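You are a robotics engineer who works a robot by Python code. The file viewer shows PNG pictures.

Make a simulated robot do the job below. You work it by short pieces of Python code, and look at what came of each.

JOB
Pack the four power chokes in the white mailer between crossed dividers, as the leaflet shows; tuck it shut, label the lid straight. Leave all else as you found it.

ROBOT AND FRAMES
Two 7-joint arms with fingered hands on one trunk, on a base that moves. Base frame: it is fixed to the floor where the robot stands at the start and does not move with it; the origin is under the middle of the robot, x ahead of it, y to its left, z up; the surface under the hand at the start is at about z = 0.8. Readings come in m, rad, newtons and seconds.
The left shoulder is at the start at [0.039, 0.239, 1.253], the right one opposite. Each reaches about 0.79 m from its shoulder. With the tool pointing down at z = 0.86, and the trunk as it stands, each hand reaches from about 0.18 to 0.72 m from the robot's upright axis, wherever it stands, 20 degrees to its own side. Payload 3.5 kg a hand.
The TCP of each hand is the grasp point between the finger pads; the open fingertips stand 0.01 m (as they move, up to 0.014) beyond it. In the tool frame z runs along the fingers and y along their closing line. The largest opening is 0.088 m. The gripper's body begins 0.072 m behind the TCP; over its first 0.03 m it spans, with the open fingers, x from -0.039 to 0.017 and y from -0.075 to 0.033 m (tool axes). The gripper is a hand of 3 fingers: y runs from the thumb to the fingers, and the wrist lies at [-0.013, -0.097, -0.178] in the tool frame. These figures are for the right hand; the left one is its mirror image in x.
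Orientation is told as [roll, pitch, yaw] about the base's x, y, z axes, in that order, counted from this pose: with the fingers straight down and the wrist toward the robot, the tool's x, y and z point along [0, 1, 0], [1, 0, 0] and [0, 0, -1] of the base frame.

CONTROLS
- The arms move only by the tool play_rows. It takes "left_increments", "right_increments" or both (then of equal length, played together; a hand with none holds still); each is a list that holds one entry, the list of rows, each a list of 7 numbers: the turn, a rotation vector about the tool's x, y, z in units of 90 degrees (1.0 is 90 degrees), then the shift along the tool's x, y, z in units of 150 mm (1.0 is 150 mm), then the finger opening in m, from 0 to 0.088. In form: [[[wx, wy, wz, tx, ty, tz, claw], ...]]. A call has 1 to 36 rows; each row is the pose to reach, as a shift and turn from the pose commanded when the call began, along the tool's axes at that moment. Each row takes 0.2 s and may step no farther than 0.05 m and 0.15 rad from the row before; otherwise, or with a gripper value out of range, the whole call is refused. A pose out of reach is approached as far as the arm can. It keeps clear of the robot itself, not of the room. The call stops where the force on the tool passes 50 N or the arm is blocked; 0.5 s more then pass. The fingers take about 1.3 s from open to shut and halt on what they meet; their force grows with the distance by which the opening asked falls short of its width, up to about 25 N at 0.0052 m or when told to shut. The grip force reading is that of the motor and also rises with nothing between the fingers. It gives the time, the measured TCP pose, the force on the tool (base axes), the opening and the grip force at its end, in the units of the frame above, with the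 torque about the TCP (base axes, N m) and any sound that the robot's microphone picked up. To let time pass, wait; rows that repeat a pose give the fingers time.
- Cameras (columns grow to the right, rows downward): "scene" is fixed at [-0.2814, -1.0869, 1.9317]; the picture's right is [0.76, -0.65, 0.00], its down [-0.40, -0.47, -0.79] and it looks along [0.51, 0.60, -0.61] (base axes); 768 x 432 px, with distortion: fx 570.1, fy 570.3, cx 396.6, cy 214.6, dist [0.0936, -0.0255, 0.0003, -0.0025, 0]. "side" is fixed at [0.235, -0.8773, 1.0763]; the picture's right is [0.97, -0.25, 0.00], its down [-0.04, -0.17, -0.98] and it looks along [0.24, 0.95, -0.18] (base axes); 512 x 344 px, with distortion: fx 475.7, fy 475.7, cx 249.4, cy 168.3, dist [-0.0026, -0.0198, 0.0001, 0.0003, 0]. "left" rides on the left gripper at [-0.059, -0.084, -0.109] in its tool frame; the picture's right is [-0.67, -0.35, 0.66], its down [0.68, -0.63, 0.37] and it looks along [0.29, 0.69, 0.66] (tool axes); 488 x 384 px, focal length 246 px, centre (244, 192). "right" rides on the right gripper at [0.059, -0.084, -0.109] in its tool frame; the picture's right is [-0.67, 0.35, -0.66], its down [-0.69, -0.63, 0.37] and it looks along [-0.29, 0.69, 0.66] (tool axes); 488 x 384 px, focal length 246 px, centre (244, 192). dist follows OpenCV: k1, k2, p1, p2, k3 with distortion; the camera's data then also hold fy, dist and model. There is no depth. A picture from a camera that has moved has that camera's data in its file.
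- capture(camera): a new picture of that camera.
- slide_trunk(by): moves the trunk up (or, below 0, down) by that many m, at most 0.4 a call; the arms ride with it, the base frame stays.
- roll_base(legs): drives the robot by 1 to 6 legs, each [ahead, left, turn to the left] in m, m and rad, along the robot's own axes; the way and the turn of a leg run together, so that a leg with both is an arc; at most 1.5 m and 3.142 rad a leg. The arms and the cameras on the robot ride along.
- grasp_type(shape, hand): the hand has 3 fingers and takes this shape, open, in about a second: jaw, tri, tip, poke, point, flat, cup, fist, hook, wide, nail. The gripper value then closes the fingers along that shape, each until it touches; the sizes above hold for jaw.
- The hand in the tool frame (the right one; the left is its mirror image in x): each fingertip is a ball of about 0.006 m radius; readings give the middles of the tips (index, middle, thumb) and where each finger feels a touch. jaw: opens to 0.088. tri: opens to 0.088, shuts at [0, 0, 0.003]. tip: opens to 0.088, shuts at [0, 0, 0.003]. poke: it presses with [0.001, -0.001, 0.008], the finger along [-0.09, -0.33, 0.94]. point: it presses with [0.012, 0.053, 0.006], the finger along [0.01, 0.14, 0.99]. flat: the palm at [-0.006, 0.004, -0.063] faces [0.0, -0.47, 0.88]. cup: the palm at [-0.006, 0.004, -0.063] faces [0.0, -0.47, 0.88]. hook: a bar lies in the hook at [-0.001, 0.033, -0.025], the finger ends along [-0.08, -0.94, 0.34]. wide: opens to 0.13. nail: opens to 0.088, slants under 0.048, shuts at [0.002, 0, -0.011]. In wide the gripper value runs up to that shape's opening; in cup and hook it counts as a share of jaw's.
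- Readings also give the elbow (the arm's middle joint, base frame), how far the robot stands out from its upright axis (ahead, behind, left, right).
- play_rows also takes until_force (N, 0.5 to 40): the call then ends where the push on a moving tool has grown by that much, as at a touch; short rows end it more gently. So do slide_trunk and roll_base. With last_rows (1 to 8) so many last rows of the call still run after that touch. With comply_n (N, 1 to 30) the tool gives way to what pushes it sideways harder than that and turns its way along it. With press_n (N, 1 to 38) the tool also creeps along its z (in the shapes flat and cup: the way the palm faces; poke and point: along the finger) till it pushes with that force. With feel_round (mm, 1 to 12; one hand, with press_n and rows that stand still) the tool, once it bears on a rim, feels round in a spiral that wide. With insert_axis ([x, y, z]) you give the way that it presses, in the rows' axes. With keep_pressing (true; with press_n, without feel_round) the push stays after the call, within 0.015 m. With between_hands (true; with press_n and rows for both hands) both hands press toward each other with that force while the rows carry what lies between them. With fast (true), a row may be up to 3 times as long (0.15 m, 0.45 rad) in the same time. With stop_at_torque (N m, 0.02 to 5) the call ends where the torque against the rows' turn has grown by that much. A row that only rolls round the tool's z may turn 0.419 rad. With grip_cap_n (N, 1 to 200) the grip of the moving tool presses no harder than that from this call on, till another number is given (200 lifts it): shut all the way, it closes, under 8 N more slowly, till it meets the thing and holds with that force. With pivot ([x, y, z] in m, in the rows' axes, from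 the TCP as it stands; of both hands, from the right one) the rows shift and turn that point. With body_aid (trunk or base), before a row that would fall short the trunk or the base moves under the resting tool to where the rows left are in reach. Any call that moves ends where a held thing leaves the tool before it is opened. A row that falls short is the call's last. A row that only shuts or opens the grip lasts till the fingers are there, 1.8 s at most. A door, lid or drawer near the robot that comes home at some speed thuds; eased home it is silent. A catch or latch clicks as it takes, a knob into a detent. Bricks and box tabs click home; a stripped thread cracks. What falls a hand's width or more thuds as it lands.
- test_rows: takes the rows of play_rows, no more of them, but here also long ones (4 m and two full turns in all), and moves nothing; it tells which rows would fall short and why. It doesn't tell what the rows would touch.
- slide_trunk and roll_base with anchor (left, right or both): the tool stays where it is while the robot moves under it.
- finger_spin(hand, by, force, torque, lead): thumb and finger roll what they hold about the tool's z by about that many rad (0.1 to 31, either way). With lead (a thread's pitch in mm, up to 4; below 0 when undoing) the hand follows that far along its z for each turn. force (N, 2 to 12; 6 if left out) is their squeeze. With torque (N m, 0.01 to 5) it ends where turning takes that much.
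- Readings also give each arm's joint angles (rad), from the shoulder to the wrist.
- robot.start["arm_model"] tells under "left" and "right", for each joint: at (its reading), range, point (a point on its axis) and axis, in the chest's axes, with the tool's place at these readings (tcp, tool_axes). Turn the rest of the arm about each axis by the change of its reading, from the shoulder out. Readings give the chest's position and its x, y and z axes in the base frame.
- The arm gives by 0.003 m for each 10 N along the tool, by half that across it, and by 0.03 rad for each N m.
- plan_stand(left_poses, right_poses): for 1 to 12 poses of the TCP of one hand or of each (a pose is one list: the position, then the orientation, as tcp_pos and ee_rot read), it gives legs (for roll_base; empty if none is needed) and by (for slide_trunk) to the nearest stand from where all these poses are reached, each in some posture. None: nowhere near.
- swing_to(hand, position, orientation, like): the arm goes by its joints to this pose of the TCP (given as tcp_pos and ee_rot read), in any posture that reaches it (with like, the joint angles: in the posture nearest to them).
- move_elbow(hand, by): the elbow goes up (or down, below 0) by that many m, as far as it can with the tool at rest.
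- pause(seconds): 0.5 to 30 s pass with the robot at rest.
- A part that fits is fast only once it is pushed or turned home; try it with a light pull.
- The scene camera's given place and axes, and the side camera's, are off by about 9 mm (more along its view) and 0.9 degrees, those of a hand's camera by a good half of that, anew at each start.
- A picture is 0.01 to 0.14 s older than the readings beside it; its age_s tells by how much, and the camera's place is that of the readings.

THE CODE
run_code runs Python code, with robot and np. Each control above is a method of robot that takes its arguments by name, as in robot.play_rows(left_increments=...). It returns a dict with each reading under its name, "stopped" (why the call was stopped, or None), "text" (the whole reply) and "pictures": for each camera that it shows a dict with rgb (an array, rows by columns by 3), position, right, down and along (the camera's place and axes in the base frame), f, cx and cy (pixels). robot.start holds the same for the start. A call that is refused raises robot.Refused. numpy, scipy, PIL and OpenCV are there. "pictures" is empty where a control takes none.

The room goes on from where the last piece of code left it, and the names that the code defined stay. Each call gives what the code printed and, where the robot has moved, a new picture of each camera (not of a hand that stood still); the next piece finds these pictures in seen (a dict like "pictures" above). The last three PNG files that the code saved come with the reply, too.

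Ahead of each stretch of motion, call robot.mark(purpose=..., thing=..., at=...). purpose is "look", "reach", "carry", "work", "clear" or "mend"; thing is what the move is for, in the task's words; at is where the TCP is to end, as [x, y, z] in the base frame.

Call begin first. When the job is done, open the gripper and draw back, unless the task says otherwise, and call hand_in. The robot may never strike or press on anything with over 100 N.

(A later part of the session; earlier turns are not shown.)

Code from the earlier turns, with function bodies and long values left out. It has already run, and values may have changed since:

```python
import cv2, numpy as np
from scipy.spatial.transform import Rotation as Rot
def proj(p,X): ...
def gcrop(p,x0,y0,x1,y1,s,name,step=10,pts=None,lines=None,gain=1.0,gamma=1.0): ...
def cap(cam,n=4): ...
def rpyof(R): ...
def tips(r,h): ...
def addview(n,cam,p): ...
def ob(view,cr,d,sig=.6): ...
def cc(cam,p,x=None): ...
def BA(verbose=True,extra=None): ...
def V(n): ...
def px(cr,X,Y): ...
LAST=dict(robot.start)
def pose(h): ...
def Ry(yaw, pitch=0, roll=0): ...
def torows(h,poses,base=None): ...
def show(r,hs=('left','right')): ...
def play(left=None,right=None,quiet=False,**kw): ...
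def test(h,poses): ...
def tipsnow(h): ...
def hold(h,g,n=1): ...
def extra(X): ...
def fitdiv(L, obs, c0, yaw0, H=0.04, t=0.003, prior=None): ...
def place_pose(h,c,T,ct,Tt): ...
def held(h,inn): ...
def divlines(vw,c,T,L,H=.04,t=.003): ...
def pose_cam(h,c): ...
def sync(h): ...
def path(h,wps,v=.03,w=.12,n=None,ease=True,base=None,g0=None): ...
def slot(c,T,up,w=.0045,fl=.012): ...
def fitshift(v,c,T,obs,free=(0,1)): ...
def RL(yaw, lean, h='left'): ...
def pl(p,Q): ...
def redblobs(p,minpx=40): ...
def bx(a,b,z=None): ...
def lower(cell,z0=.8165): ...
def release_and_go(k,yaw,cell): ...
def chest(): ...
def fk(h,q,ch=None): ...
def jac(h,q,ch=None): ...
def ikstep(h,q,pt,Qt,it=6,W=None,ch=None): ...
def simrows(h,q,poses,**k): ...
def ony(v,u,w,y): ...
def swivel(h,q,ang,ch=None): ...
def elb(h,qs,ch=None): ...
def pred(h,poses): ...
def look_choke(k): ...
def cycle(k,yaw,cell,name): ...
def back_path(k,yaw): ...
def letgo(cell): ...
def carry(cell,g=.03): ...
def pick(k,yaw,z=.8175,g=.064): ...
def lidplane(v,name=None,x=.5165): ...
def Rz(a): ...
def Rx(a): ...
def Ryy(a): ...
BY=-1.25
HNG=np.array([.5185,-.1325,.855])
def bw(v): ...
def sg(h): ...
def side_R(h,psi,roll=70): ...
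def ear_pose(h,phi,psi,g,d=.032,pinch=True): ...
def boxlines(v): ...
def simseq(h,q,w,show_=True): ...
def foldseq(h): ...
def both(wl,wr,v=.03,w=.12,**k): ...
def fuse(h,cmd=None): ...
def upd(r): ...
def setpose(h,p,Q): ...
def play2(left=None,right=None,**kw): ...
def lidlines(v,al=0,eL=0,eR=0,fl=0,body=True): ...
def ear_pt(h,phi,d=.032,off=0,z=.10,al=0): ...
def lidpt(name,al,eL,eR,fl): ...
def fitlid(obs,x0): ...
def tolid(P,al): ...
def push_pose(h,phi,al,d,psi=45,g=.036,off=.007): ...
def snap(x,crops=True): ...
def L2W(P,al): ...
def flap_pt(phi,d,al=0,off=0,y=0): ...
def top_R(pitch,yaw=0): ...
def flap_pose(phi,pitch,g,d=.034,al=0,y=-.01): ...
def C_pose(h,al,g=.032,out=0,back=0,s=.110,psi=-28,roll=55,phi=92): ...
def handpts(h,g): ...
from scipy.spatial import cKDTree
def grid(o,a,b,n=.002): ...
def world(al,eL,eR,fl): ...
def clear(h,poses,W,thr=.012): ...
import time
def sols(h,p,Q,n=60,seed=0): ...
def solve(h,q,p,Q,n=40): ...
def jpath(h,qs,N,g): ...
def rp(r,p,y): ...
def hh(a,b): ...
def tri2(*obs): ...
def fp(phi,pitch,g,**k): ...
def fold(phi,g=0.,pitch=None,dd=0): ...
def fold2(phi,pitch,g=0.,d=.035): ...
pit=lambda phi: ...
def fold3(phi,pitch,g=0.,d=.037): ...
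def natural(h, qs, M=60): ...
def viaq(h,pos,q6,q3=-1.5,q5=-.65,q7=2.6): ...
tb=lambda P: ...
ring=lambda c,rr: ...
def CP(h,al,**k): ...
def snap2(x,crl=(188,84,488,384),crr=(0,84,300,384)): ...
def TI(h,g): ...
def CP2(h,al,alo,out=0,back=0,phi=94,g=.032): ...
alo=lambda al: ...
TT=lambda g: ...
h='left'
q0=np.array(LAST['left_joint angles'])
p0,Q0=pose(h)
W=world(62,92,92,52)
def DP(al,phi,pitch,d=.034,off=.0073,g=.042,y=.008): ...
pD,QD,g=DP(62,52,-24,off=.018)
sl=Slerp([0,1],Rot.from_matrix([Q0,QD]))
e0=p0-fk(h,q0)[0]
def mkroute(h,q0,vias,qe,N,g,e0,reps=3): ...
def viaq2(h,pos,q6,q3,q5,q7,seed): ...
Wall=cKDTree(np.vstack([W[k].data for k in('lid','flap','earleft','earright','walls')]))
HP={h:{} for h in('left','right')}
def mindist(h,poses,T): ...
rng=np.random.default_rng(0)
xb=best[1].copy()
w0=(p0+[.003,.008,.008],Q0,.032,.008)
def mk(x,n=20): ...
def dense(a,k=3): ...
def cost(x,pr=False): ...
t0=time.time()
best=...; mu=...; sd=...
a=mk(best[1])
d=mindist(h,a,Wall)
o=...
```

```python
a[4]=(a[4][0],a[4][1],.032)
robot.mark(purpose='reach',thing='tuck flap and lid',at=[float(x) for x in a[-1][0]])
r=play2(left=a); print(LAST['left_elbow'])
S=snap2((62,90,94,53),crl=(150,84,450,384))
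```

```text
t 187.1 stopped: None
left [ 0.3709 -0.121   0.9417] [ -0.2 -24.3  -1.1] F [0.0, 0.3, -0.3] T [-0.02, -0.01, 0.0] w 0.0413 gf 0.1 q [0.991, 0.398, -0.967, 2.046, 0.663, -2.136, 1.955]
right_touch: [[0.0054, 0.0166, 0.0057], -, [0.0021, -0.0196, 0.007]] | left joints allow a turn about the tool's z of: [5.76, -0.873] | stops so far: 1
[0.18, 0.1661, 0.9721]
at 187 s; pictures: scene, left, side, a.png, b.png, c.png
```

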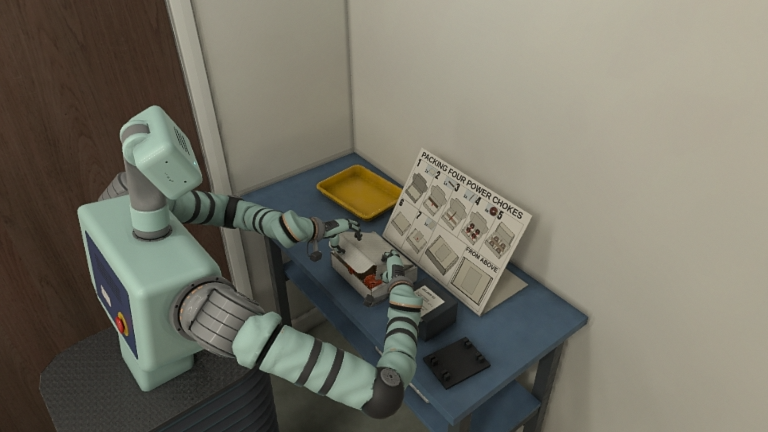

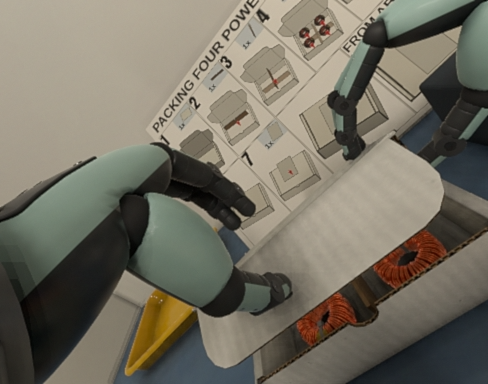

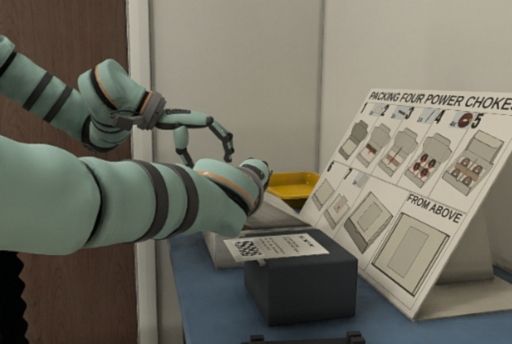

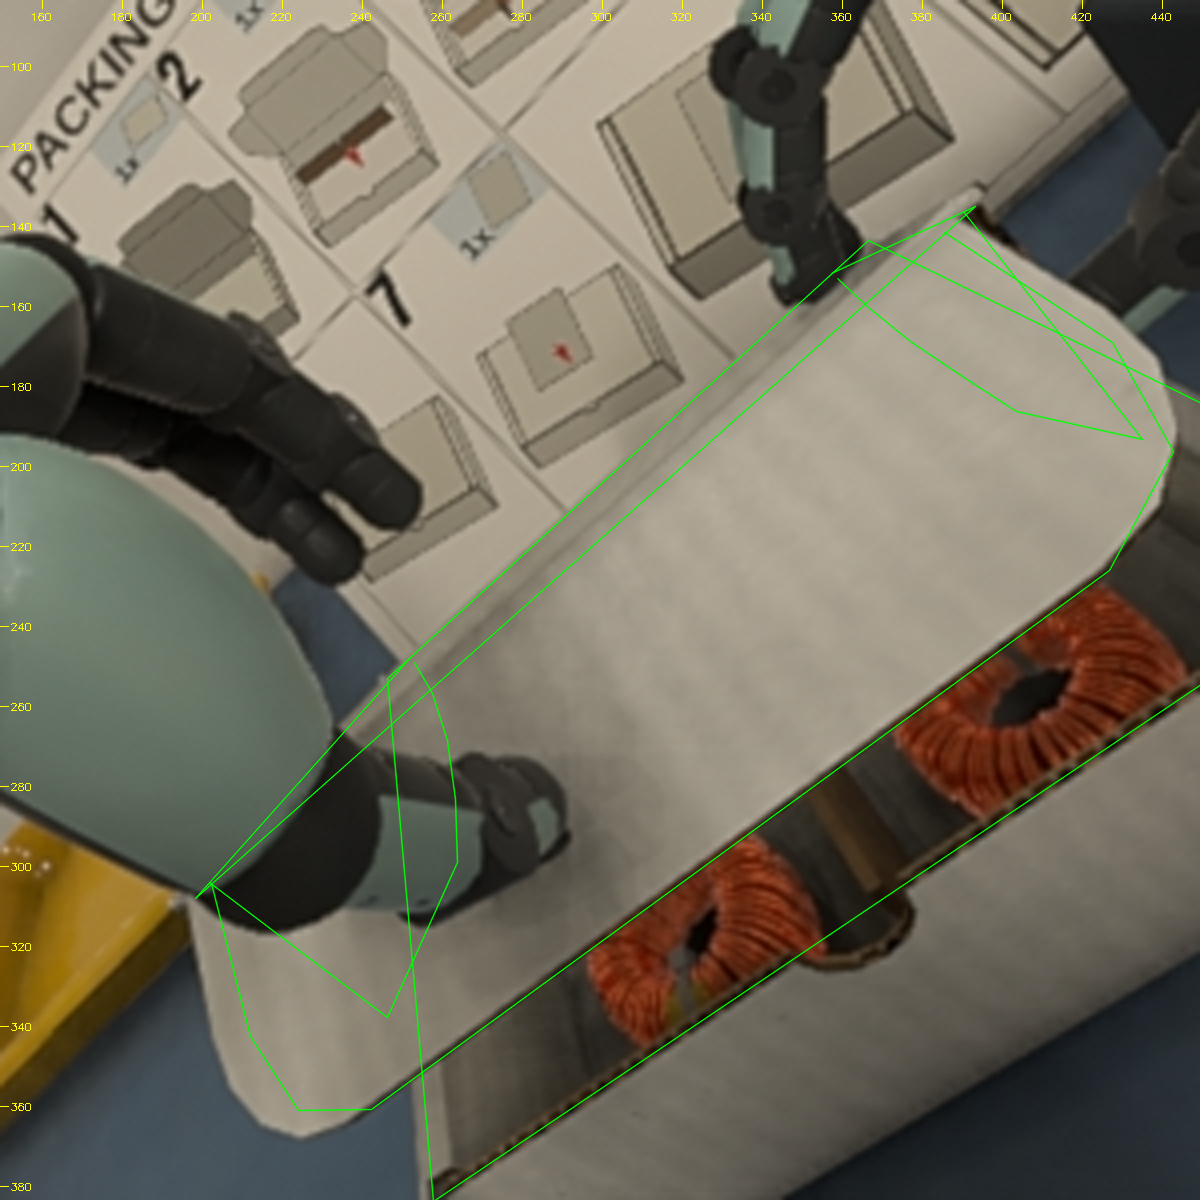

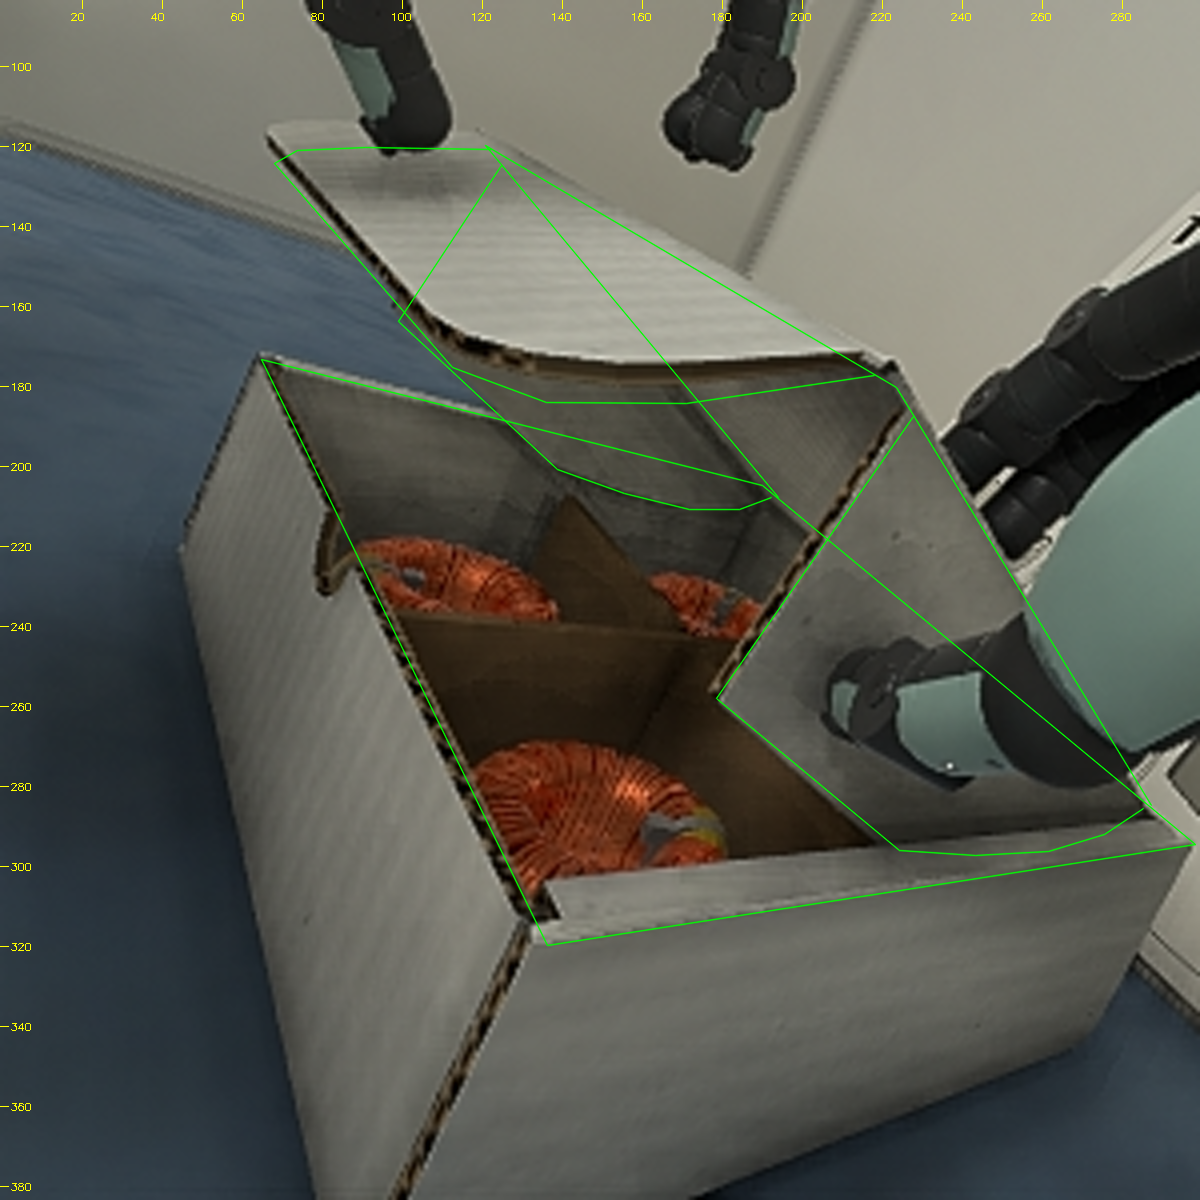

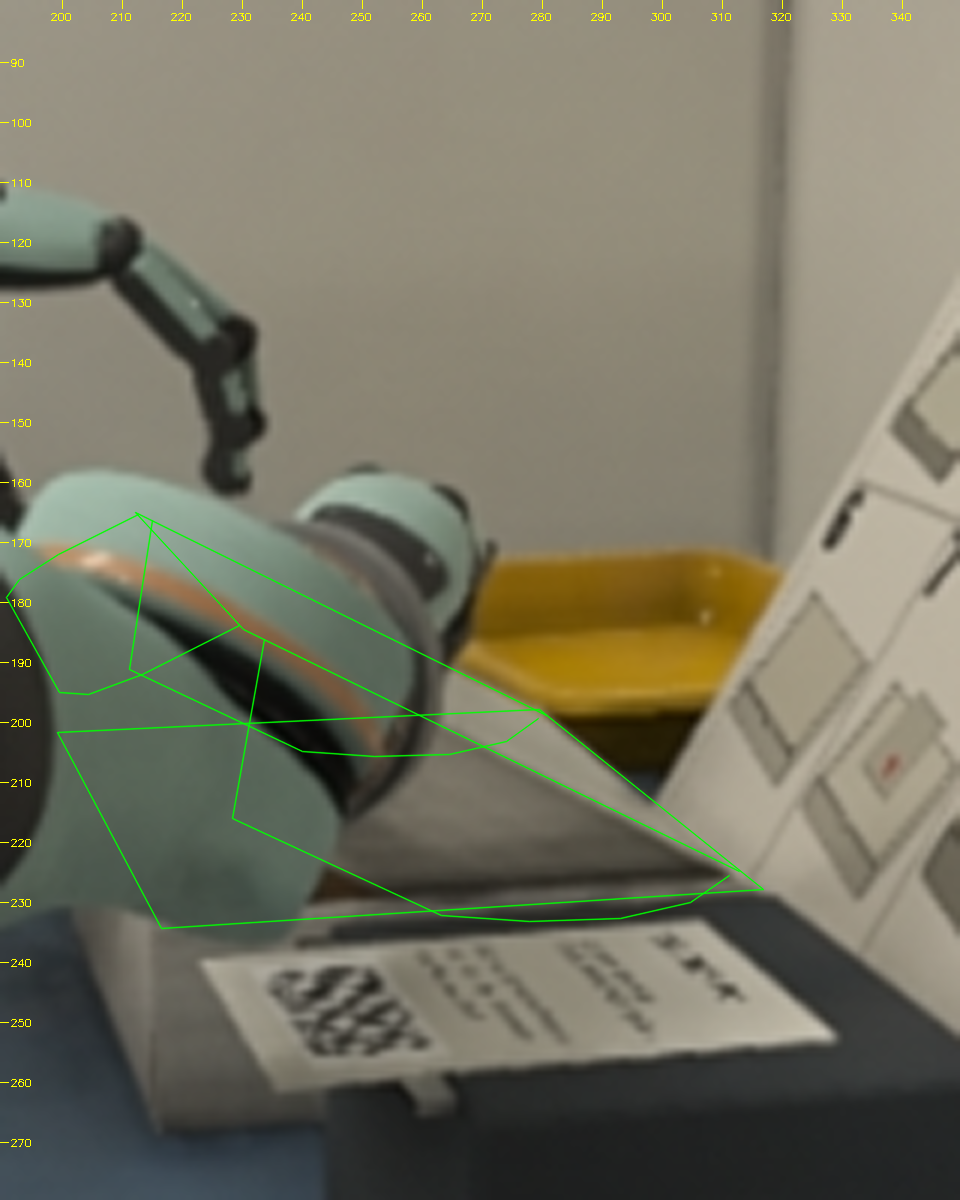

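```python
vr=cc('right',S['right']); vl=cc('left',S['left']); T=tips(LAST,'left'); print(T.round(4),proj(vr,T).round(1))
gcrop(S['right'],55,85,235,195,7,'a.png',step=10,pts=proj(vr,T),gamma=.8)
T2=tips(LAST,'right'); gcrop(S['left'],320,100,460,200,8,'b.png',step=10,pts=proj(vl,T2),gamma=.7)
```

```text
[[ 0.3964 -0.1265  0.9505]
 [ 0.3976 -0.1122  0.9488]
 [ 0.3471 -0.1205  0.9294]] [[179.1 116.2]
 [171.1 115.5]
 [101.3 109.5]]
at 187 s; pictures: a.png, b.png
```

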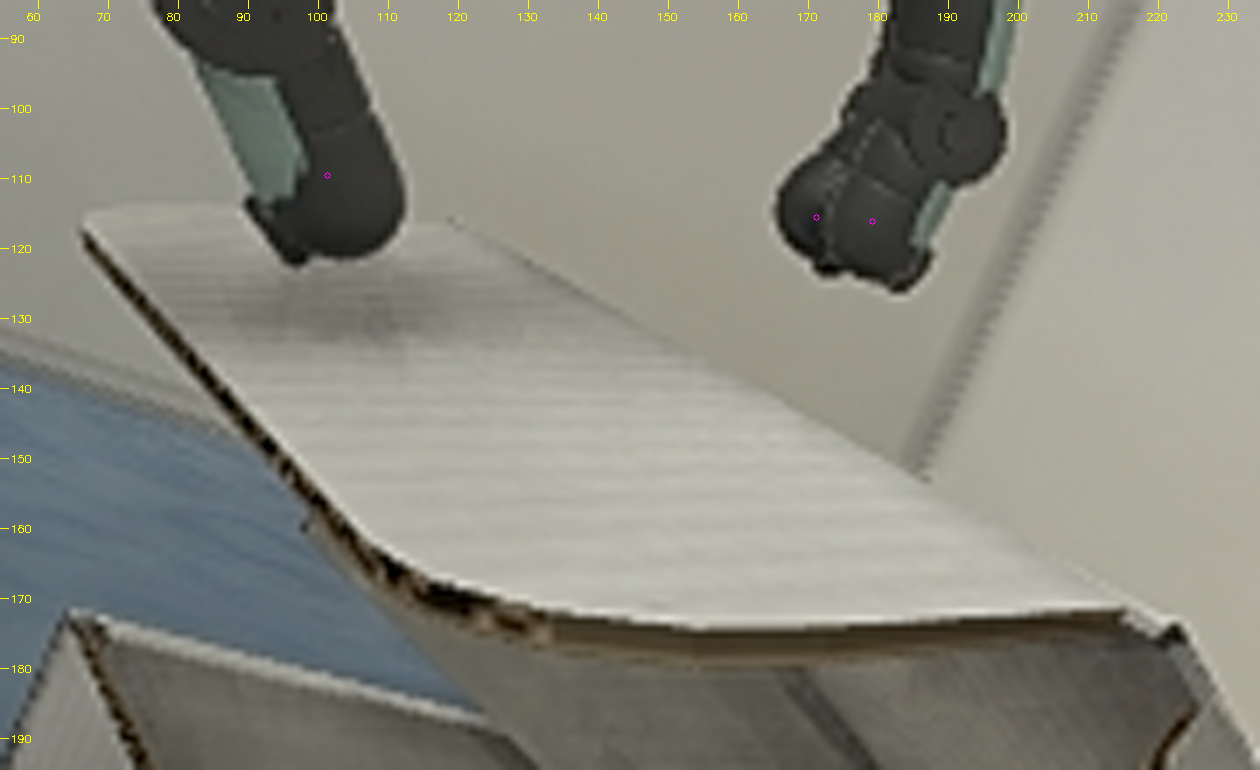

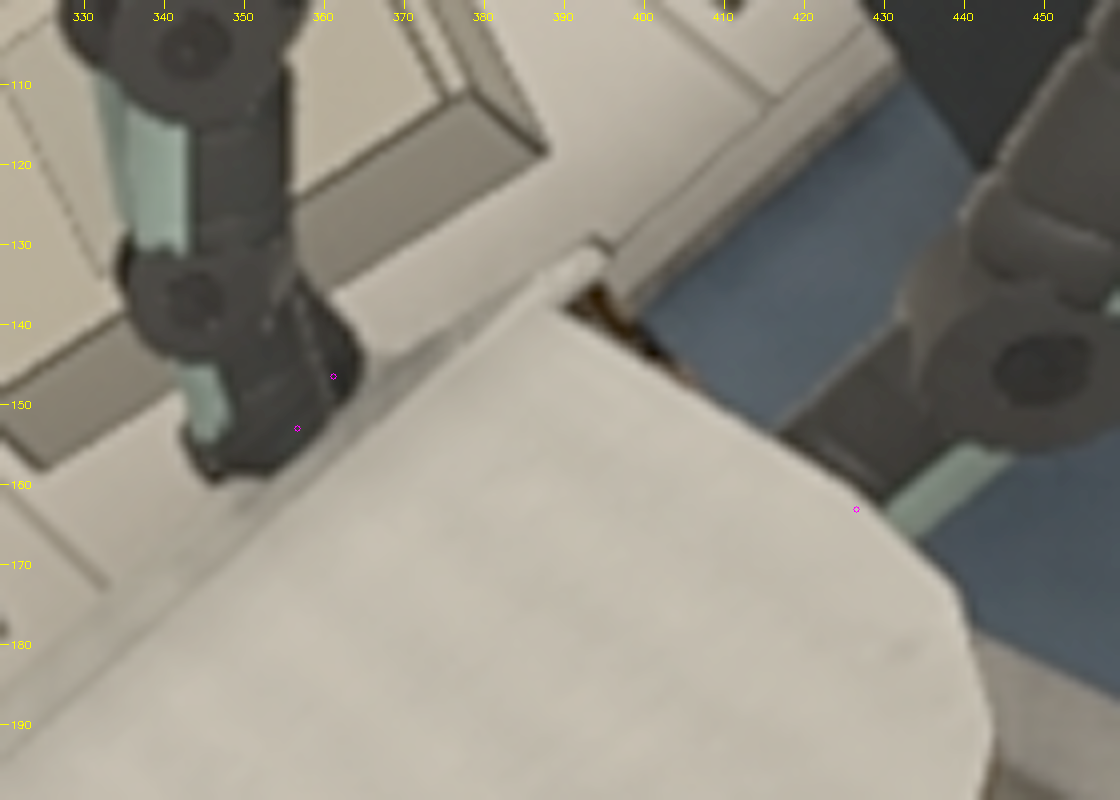

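```python
DXB=np.array([-.002,0,.0015])
def DP(al,phi,pitch,d=.038,off=.0073,g=.042,y=0.):
    Q=top_R(pitch); return flap_pt(phi,d,al,off=off,y=y)+DXB-Q@TT(g),Q,g
def fn(al,phi,pitch,**k):
    p,Q,g=DP(al,phi,pitch,**k); return tolid(p+Q@TI('left',g)-DXB,al)[0]
from scipy.optimize import brentq
for phi in (60,70,80,90,100,105,108): 
    pt=brentq(lambda x:fn(62,phi,x)[0]-.007,-70,30); print(phi,round(pt,1),fn(62,phi,pt).round(4))
pit=lambda phi:np.interp(phi,[52,80,106],[-26,-30,-30])
a=[DP(62,52,-25,off=.014,y=.004),DP(62,52,-26,off=.009,y=.001)]+[DP(62,f,pit(f)) for f in (57,64,71,78,85,92,98,103,106)]
print([fn(62,f,pit(f))[0].round(4) for f in (57,64,71,78,85,92,98,103,106)])
pred('left',a+[DP(74.5,106,-42.5)]); hh(a,hold('right',.032,len(a))); hh([DP(74.5,106,-42.5)],hold('right',.032))
```

```text
60 -14.3 [ 0.007 -0.005  0.134]
70 -20.0 [ 0.007  -0.005   0.1323]
80 -24.7 [ 0.007  -0.005   0.1297]
90 -27.9 [ 0.007  -0.005   0.1257]
100 -29.2 [ 0.007 -0.005  0.12 ]
105 -29.0 [ 0.007  -0.005   0.1164]
108 -28.7 [ 0.007  -0.005   0.1141]
[np.float64(0.0164), np.float64(0.0139), np.float64(0.0119), np.float64(0.0103), np.float64(0.0089), np.float64(0.0079), np.float64(0.0075), np.float64(0.0074), np.float64(0.0076)]
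pred elbow y 0.162 0.173 z min 0.96 end [0.1706 0.1733 0.9596] margin [1.94 0.78 1.26 0.49 2.23 0.73 0.84]
hand-hand (np.float64(0.055), 'index', 'index')
hand-hand (np.float64(0.056), 'index', 'index')
at 187 s; pictures: none, as the robot has not moved
```

```python
robot.mark(purpose='work',thing='tuck flap: turn it under, toward the inside of the front wall',at=[float(x) for x in a[-1][0]])
r=play2(left=a,until_force=12); print(LAST['right_ft_force'])
def shift_lines(v,x): 
    global HNG
    H=HNG.copy(); HNG=H+DXB; L=lidlines(v,*x); HNG=H; return L
def snap3(x,crl=(150,84,450,384),crr=(0,84,300,384)):
    S={c:cap(c) for c in ['left','right','side']}
    gcrop(S['left'],*crl,4,'a.png',step=20,lines=shift_lines(cc('left',S['left']),x))
    gcrop(S['right'],*crr,4,'b.png',step=20,lines=shift_lines(cc('right',S['right']),x))
    gcrop(S['side'],190,130,350,280,6,'c.png',lines=lidlines(cc('side',S['side']),*x)); return S
S=snap3((62,90,94,104))
```

```text
t 189.8 stopped: None
left [ 0.39   -0.1297  0.9069] [  0.3 -29.9  -1.4] F [-3.7, 1.0, 2.3] T [0.04, 0.11, 0.02] w 0.0428 gf 0.3 q [1.021, 0.421, -1.126, 1.923, 0.452, -1.941, 2.005]
left_touch: [-, -, [-0.0001, -0.0244, 0.0059]] | right_touch: [-, -, [0.0024, -0.0226, 0.0085]] | left joints allow a turn about the tool's z of: [1.92, -1.047] | stops so far: 1
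[1.3, -1.8, -0.2]
at 190 s; pictures: scene, left, side, a.png, b.png, c.png
```

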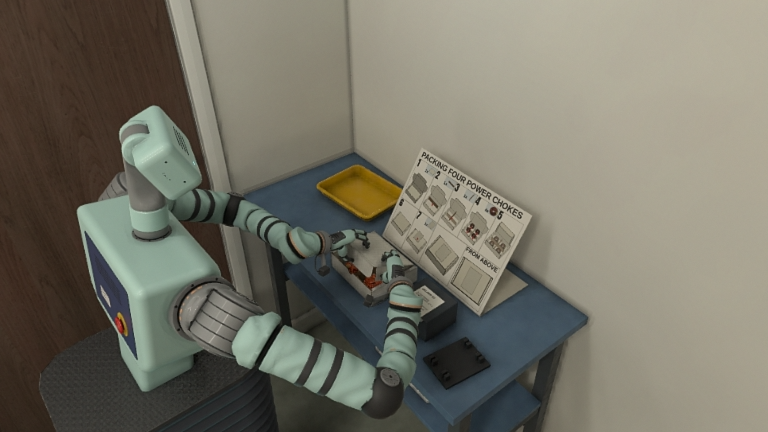

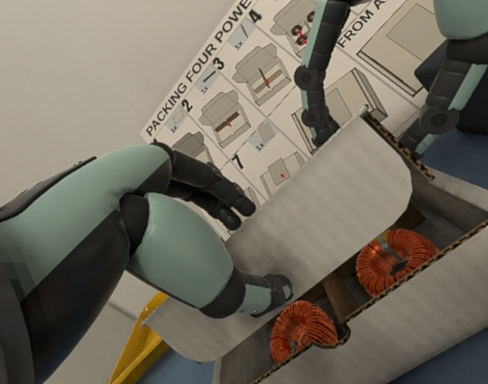

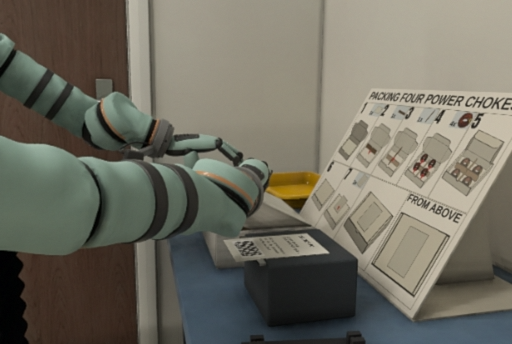

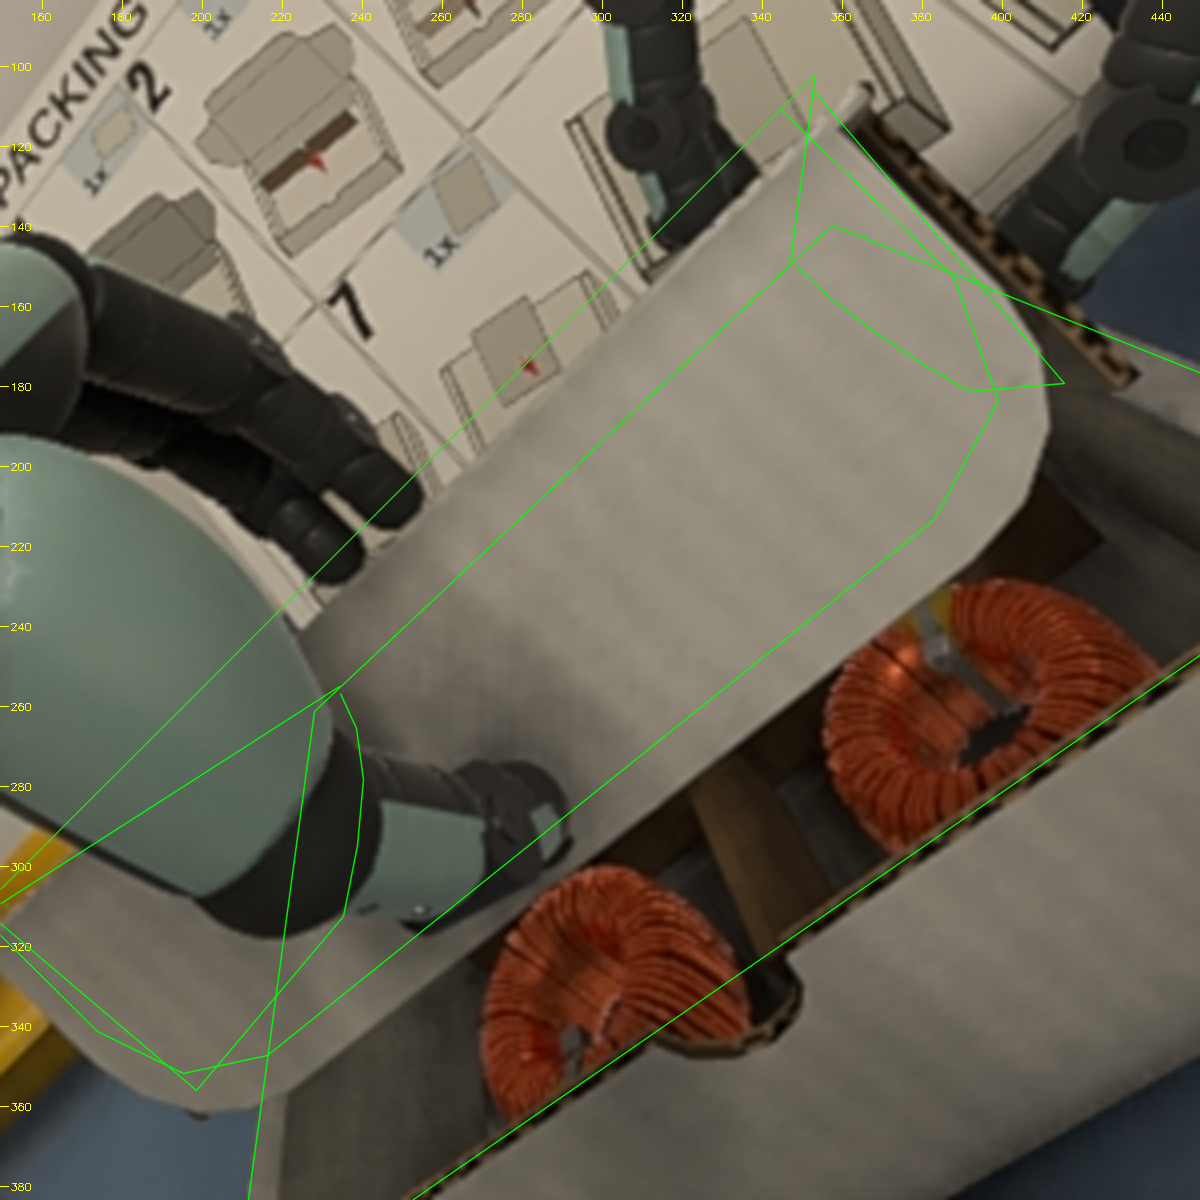

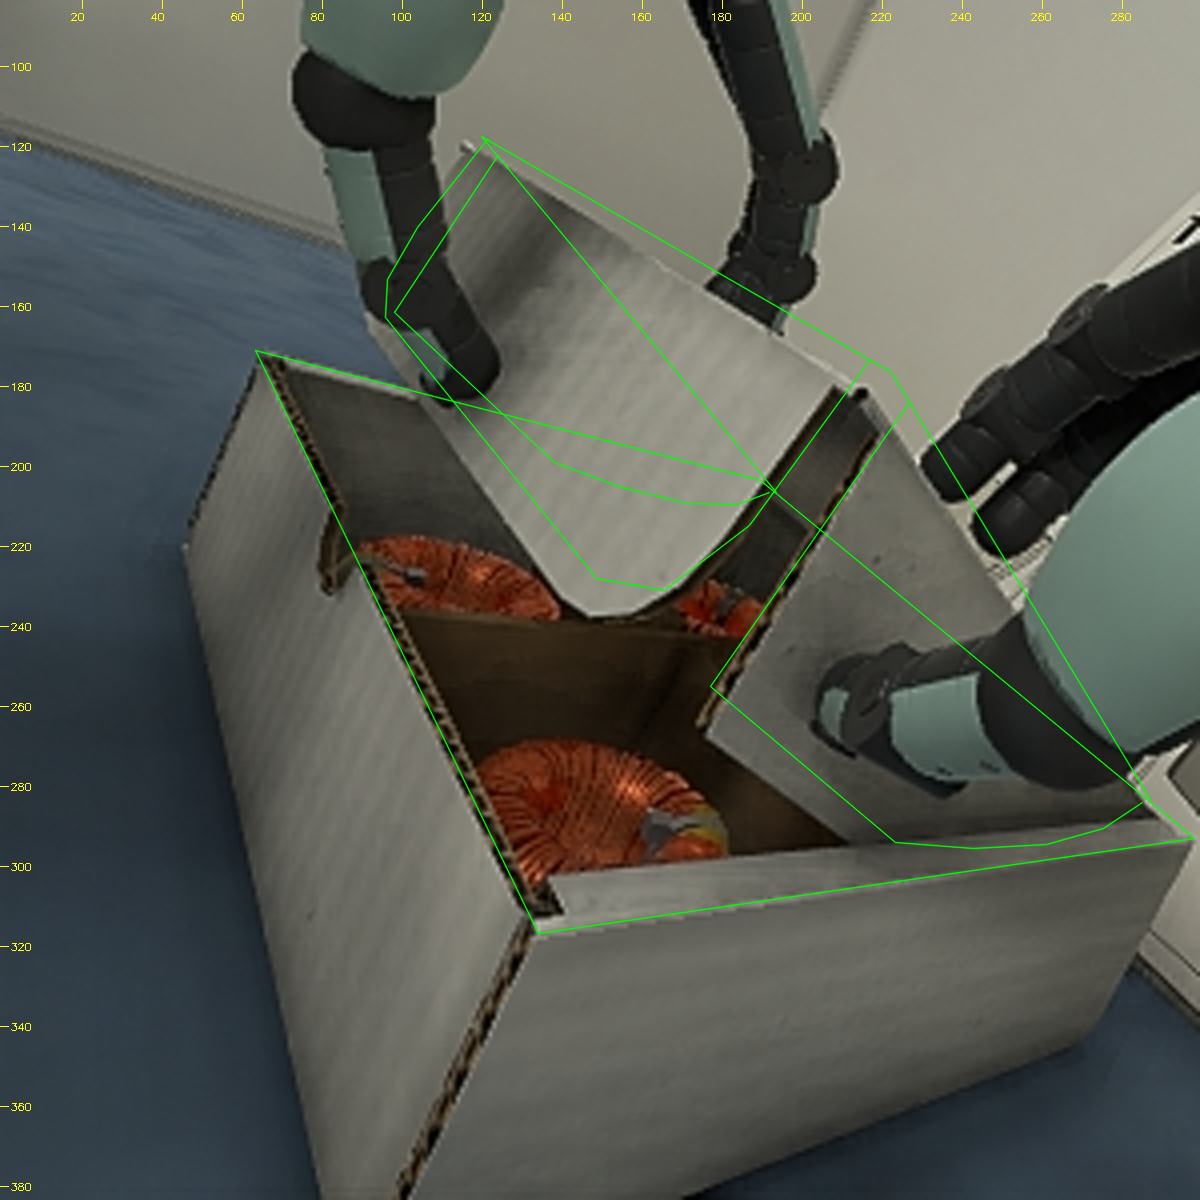

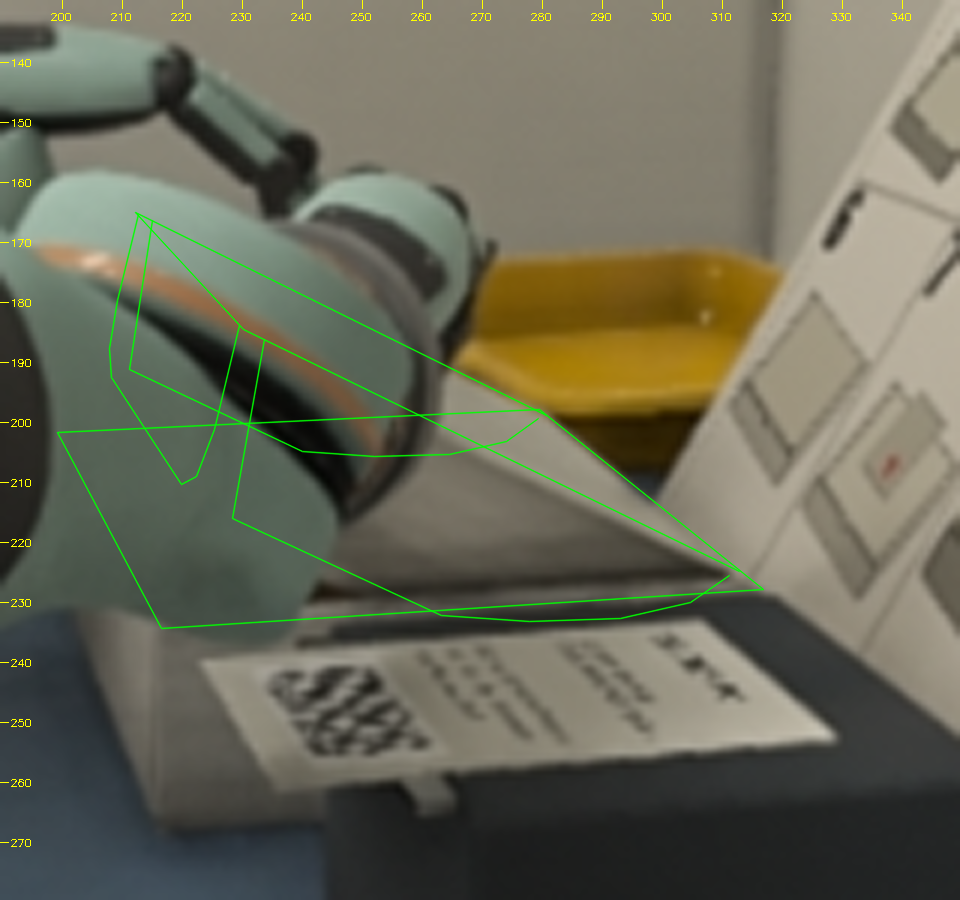

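```python
pl,Ql=pose('left'); pr_,Qr=pose('right'); H2=HNG+DXB
def rot_h(p,Q,da,inw=0):
    Rr=Rz(BY)@Ryy(-da)@Rz(-BY); s_ax=Rz(BY)@np.array([-np.sin(np.radians(64+da)),0,np.cos(np.radians(64+da))])
    return H2+Rr@(p-H2)-s_ax*inw,Rr@Q,.042
das=[.4,1.4,3,4.6,6.2,7.8,9.2,10.5,11.6,12.2]
a=[rot_h(pl,Ql,d,inw=min(.001,d*.0004)) for d in das]
print('thumb end',tb(a[-1][0]+a[-1][1]@TT(.042)-DXB),'index',tolid(a[-1][0]+a[-1][1]@TI('left',.042)-DXB,75))
b=path('right',[(pr_+[-.002,-.012,.006],Qr,.032)],n=4)
robot.mark(purpose='work',thing='lid: tuck the flap in behind the front wall',at=[float(x) for x in a[-1][0]])
r=play2(left=a,right=b,until_force=6)
S=snap3((75,89,89,103))
```

```text
thumb end [-0.1517  0.0001  0.0026] index [[ 0.0088 -0.0051  0.1164]]
t 193.2 stopped: None
left [ 0.3828 -0.1302  0.879 ] [  0.3 -42.2  -1.5] F [-3.4, 0.1, 1.8] T [-0.01, 0.09, 0.02] w 0.0428 gf 0.1 q [0.962, 0.417, -1.297, 1.868, 0.099, -1.887, 2.145]
right [ 0.4068 -0.2267  0.9062] [ 27.6 -41.3  37.3] F [-0.9, 0.7, -0.7] T [-0.01, -0.03, 0.02] w 0.0311 gf 0.1 q [0.784, 1.012, -0.92, 1.684, -0.351, 0.318, 1.641]
left_touch: [-, -, [0.0004, -0.0253, 0.0055]] | left joints allow a turn about the tool's z of: [2.618, -1.047] | right joints allow a turn about the tool's z of: [2.094, -4.887] | stops so far: 1
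at 193 s; pictures: scene, right, left, side, a.png, b.png, c.png
```

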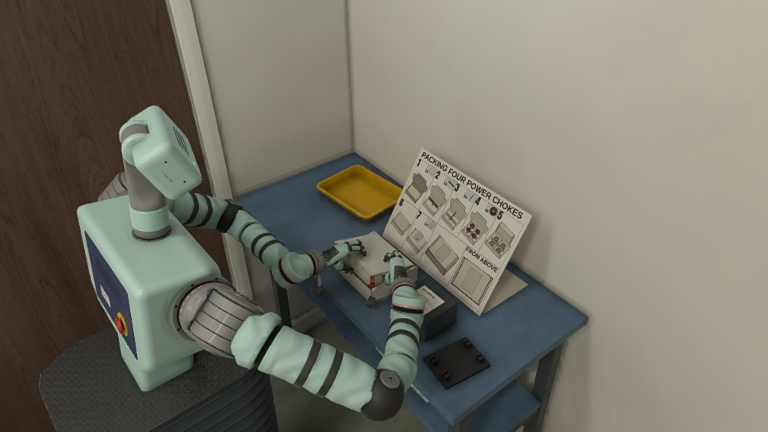

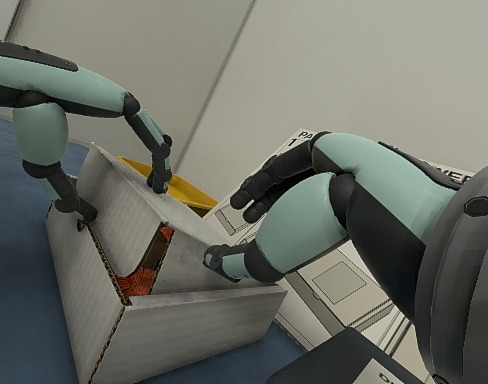

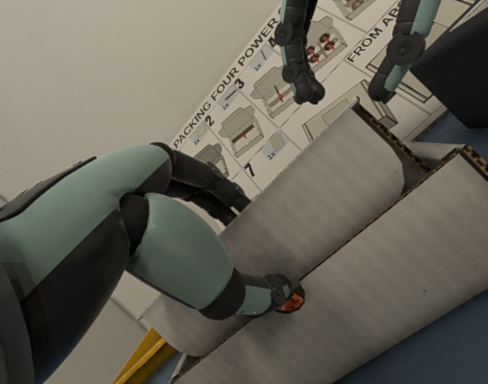

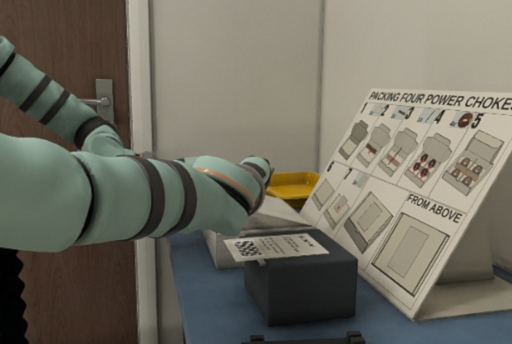

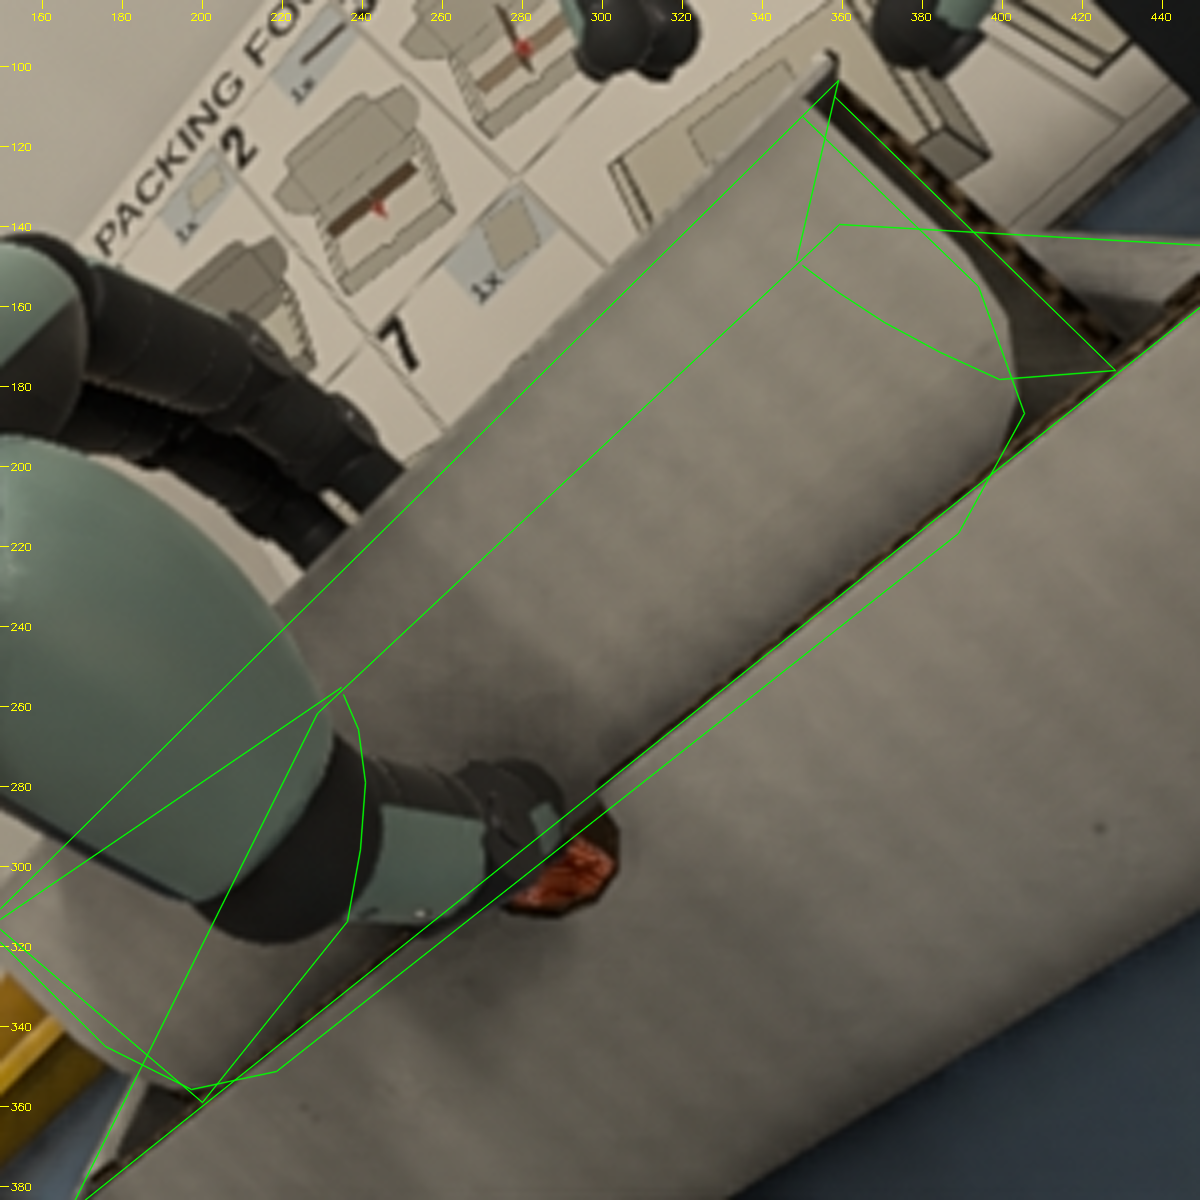

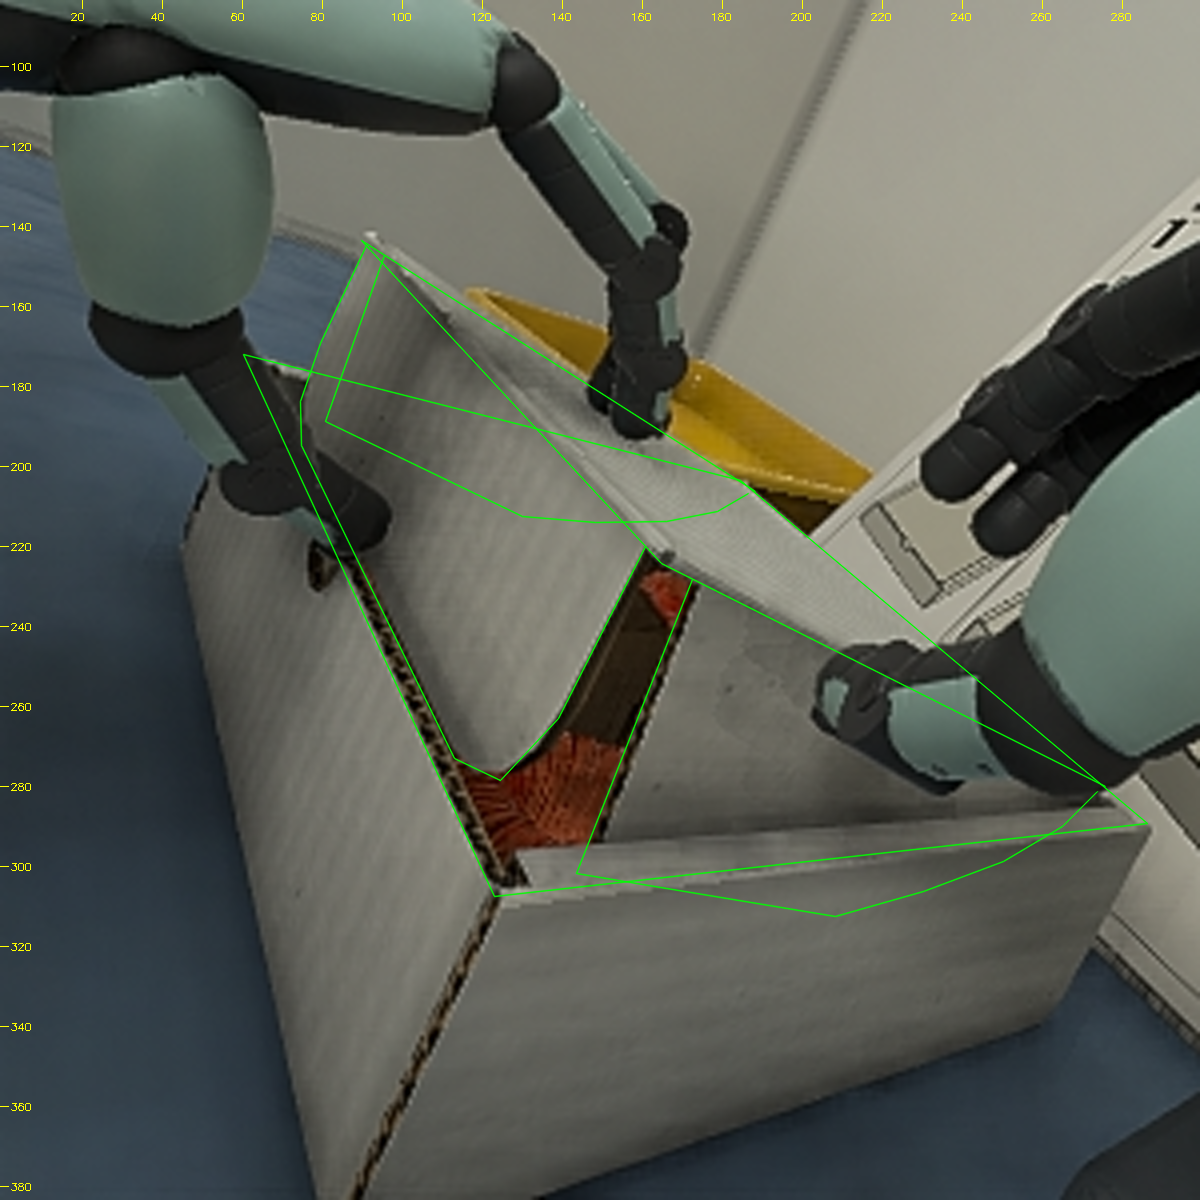

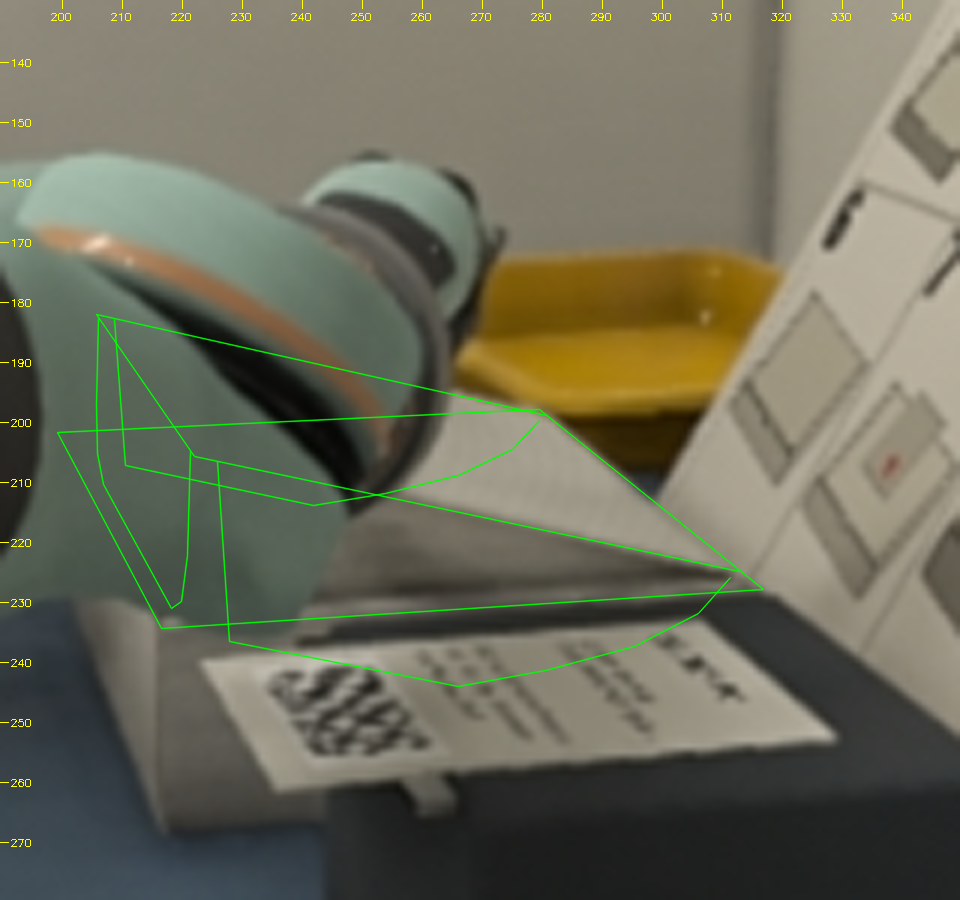

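```python
pl,Ql=pose('left'); ix=tolid(tips(LAST,'left')-DXB,74.7); print(ix.round(4))
def FP(al,pitch,s=.118,n=.007,g=.042):
    Q=top_R(pitch); return L2W([n,ix[0,1],s],al)+DXB-Q@TI('left',g),Q,g
seq=[(74.6,-41),(75.4,-38.5),(76.2,-35),(77,-31),(78.3,-27),(80,-23),(82,-19.5),(84,-16.5),(86,-14),(87.6,-12.5),(88.8,-12),(89.6,-12),(90.2,-12)]
a=[FP(*x) for x in seq]
print(a[0][0]-pl); print(np.array([tb(x[0]+x[1]@TT(.042)-DXB) for x in a])[:,[0,2]].T)
pred('left',a); hh(a,hold('right',.032,len(a)))
robot.mark(purpose='work',thing='lid: press it shut',at=[float(x) for x in a[-1][0]])
r=play2(left=a,until_force=11); print([l for l in r['text'].split('\n') if 'sound' in l or 'click' in l or 'heard' in l])
S=snap3((90,89,89,90))
```

```text
[[ 0.0077 -0.0052  0.1175]
 [ 0.0069  0.0091  0.116 ]
 [-0.0381  0.0001  0.1471]]
[-0.0016 -0.0002 -0.0003]
[[-0.1541 -0.1561 -0.1586 -0.1611 -0.1636 -0.166  -0.1681 -0.1696 -0.1708 -0.1715 -0.1718 -0.172  -0.172 ]
 [ 0.0028  0.0031  0.0042  0.0059  0.0067  0.0068  0.0059  0.0046  0.0029  0.001  -0.001  -0.0026 -0.0039]]
pred elbow y 0.16 0.173 z min 0.959 end [0.1734 0.1607 0.962 ] margin [2.   0.77 1.28 0.61 2.13 0.9  0.87]
hand-hand (np.float64(0.064), 'index', 'index')
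t 196.1 stopped: None
left [ 0.372  -0.1313  0.862 ] [  0.1 -12.3  -1.5] F [1.1, -0.4, 3.8] T [0.0, -0.08, -0.05] w 0.0407 gf 0.0 q [0.979, 0.382, -1.037, 1.852, 0.726, -1.955, 1.925]
left_touch: [-, [0.0082, 0.0251, 0.0101], -] | left joints allow a turn about the tool's z of: [5.411, -1.047] | stops so far: 1
[]
at 196 s; pictures: scene, left, side, a.png, b.png, c.png
```

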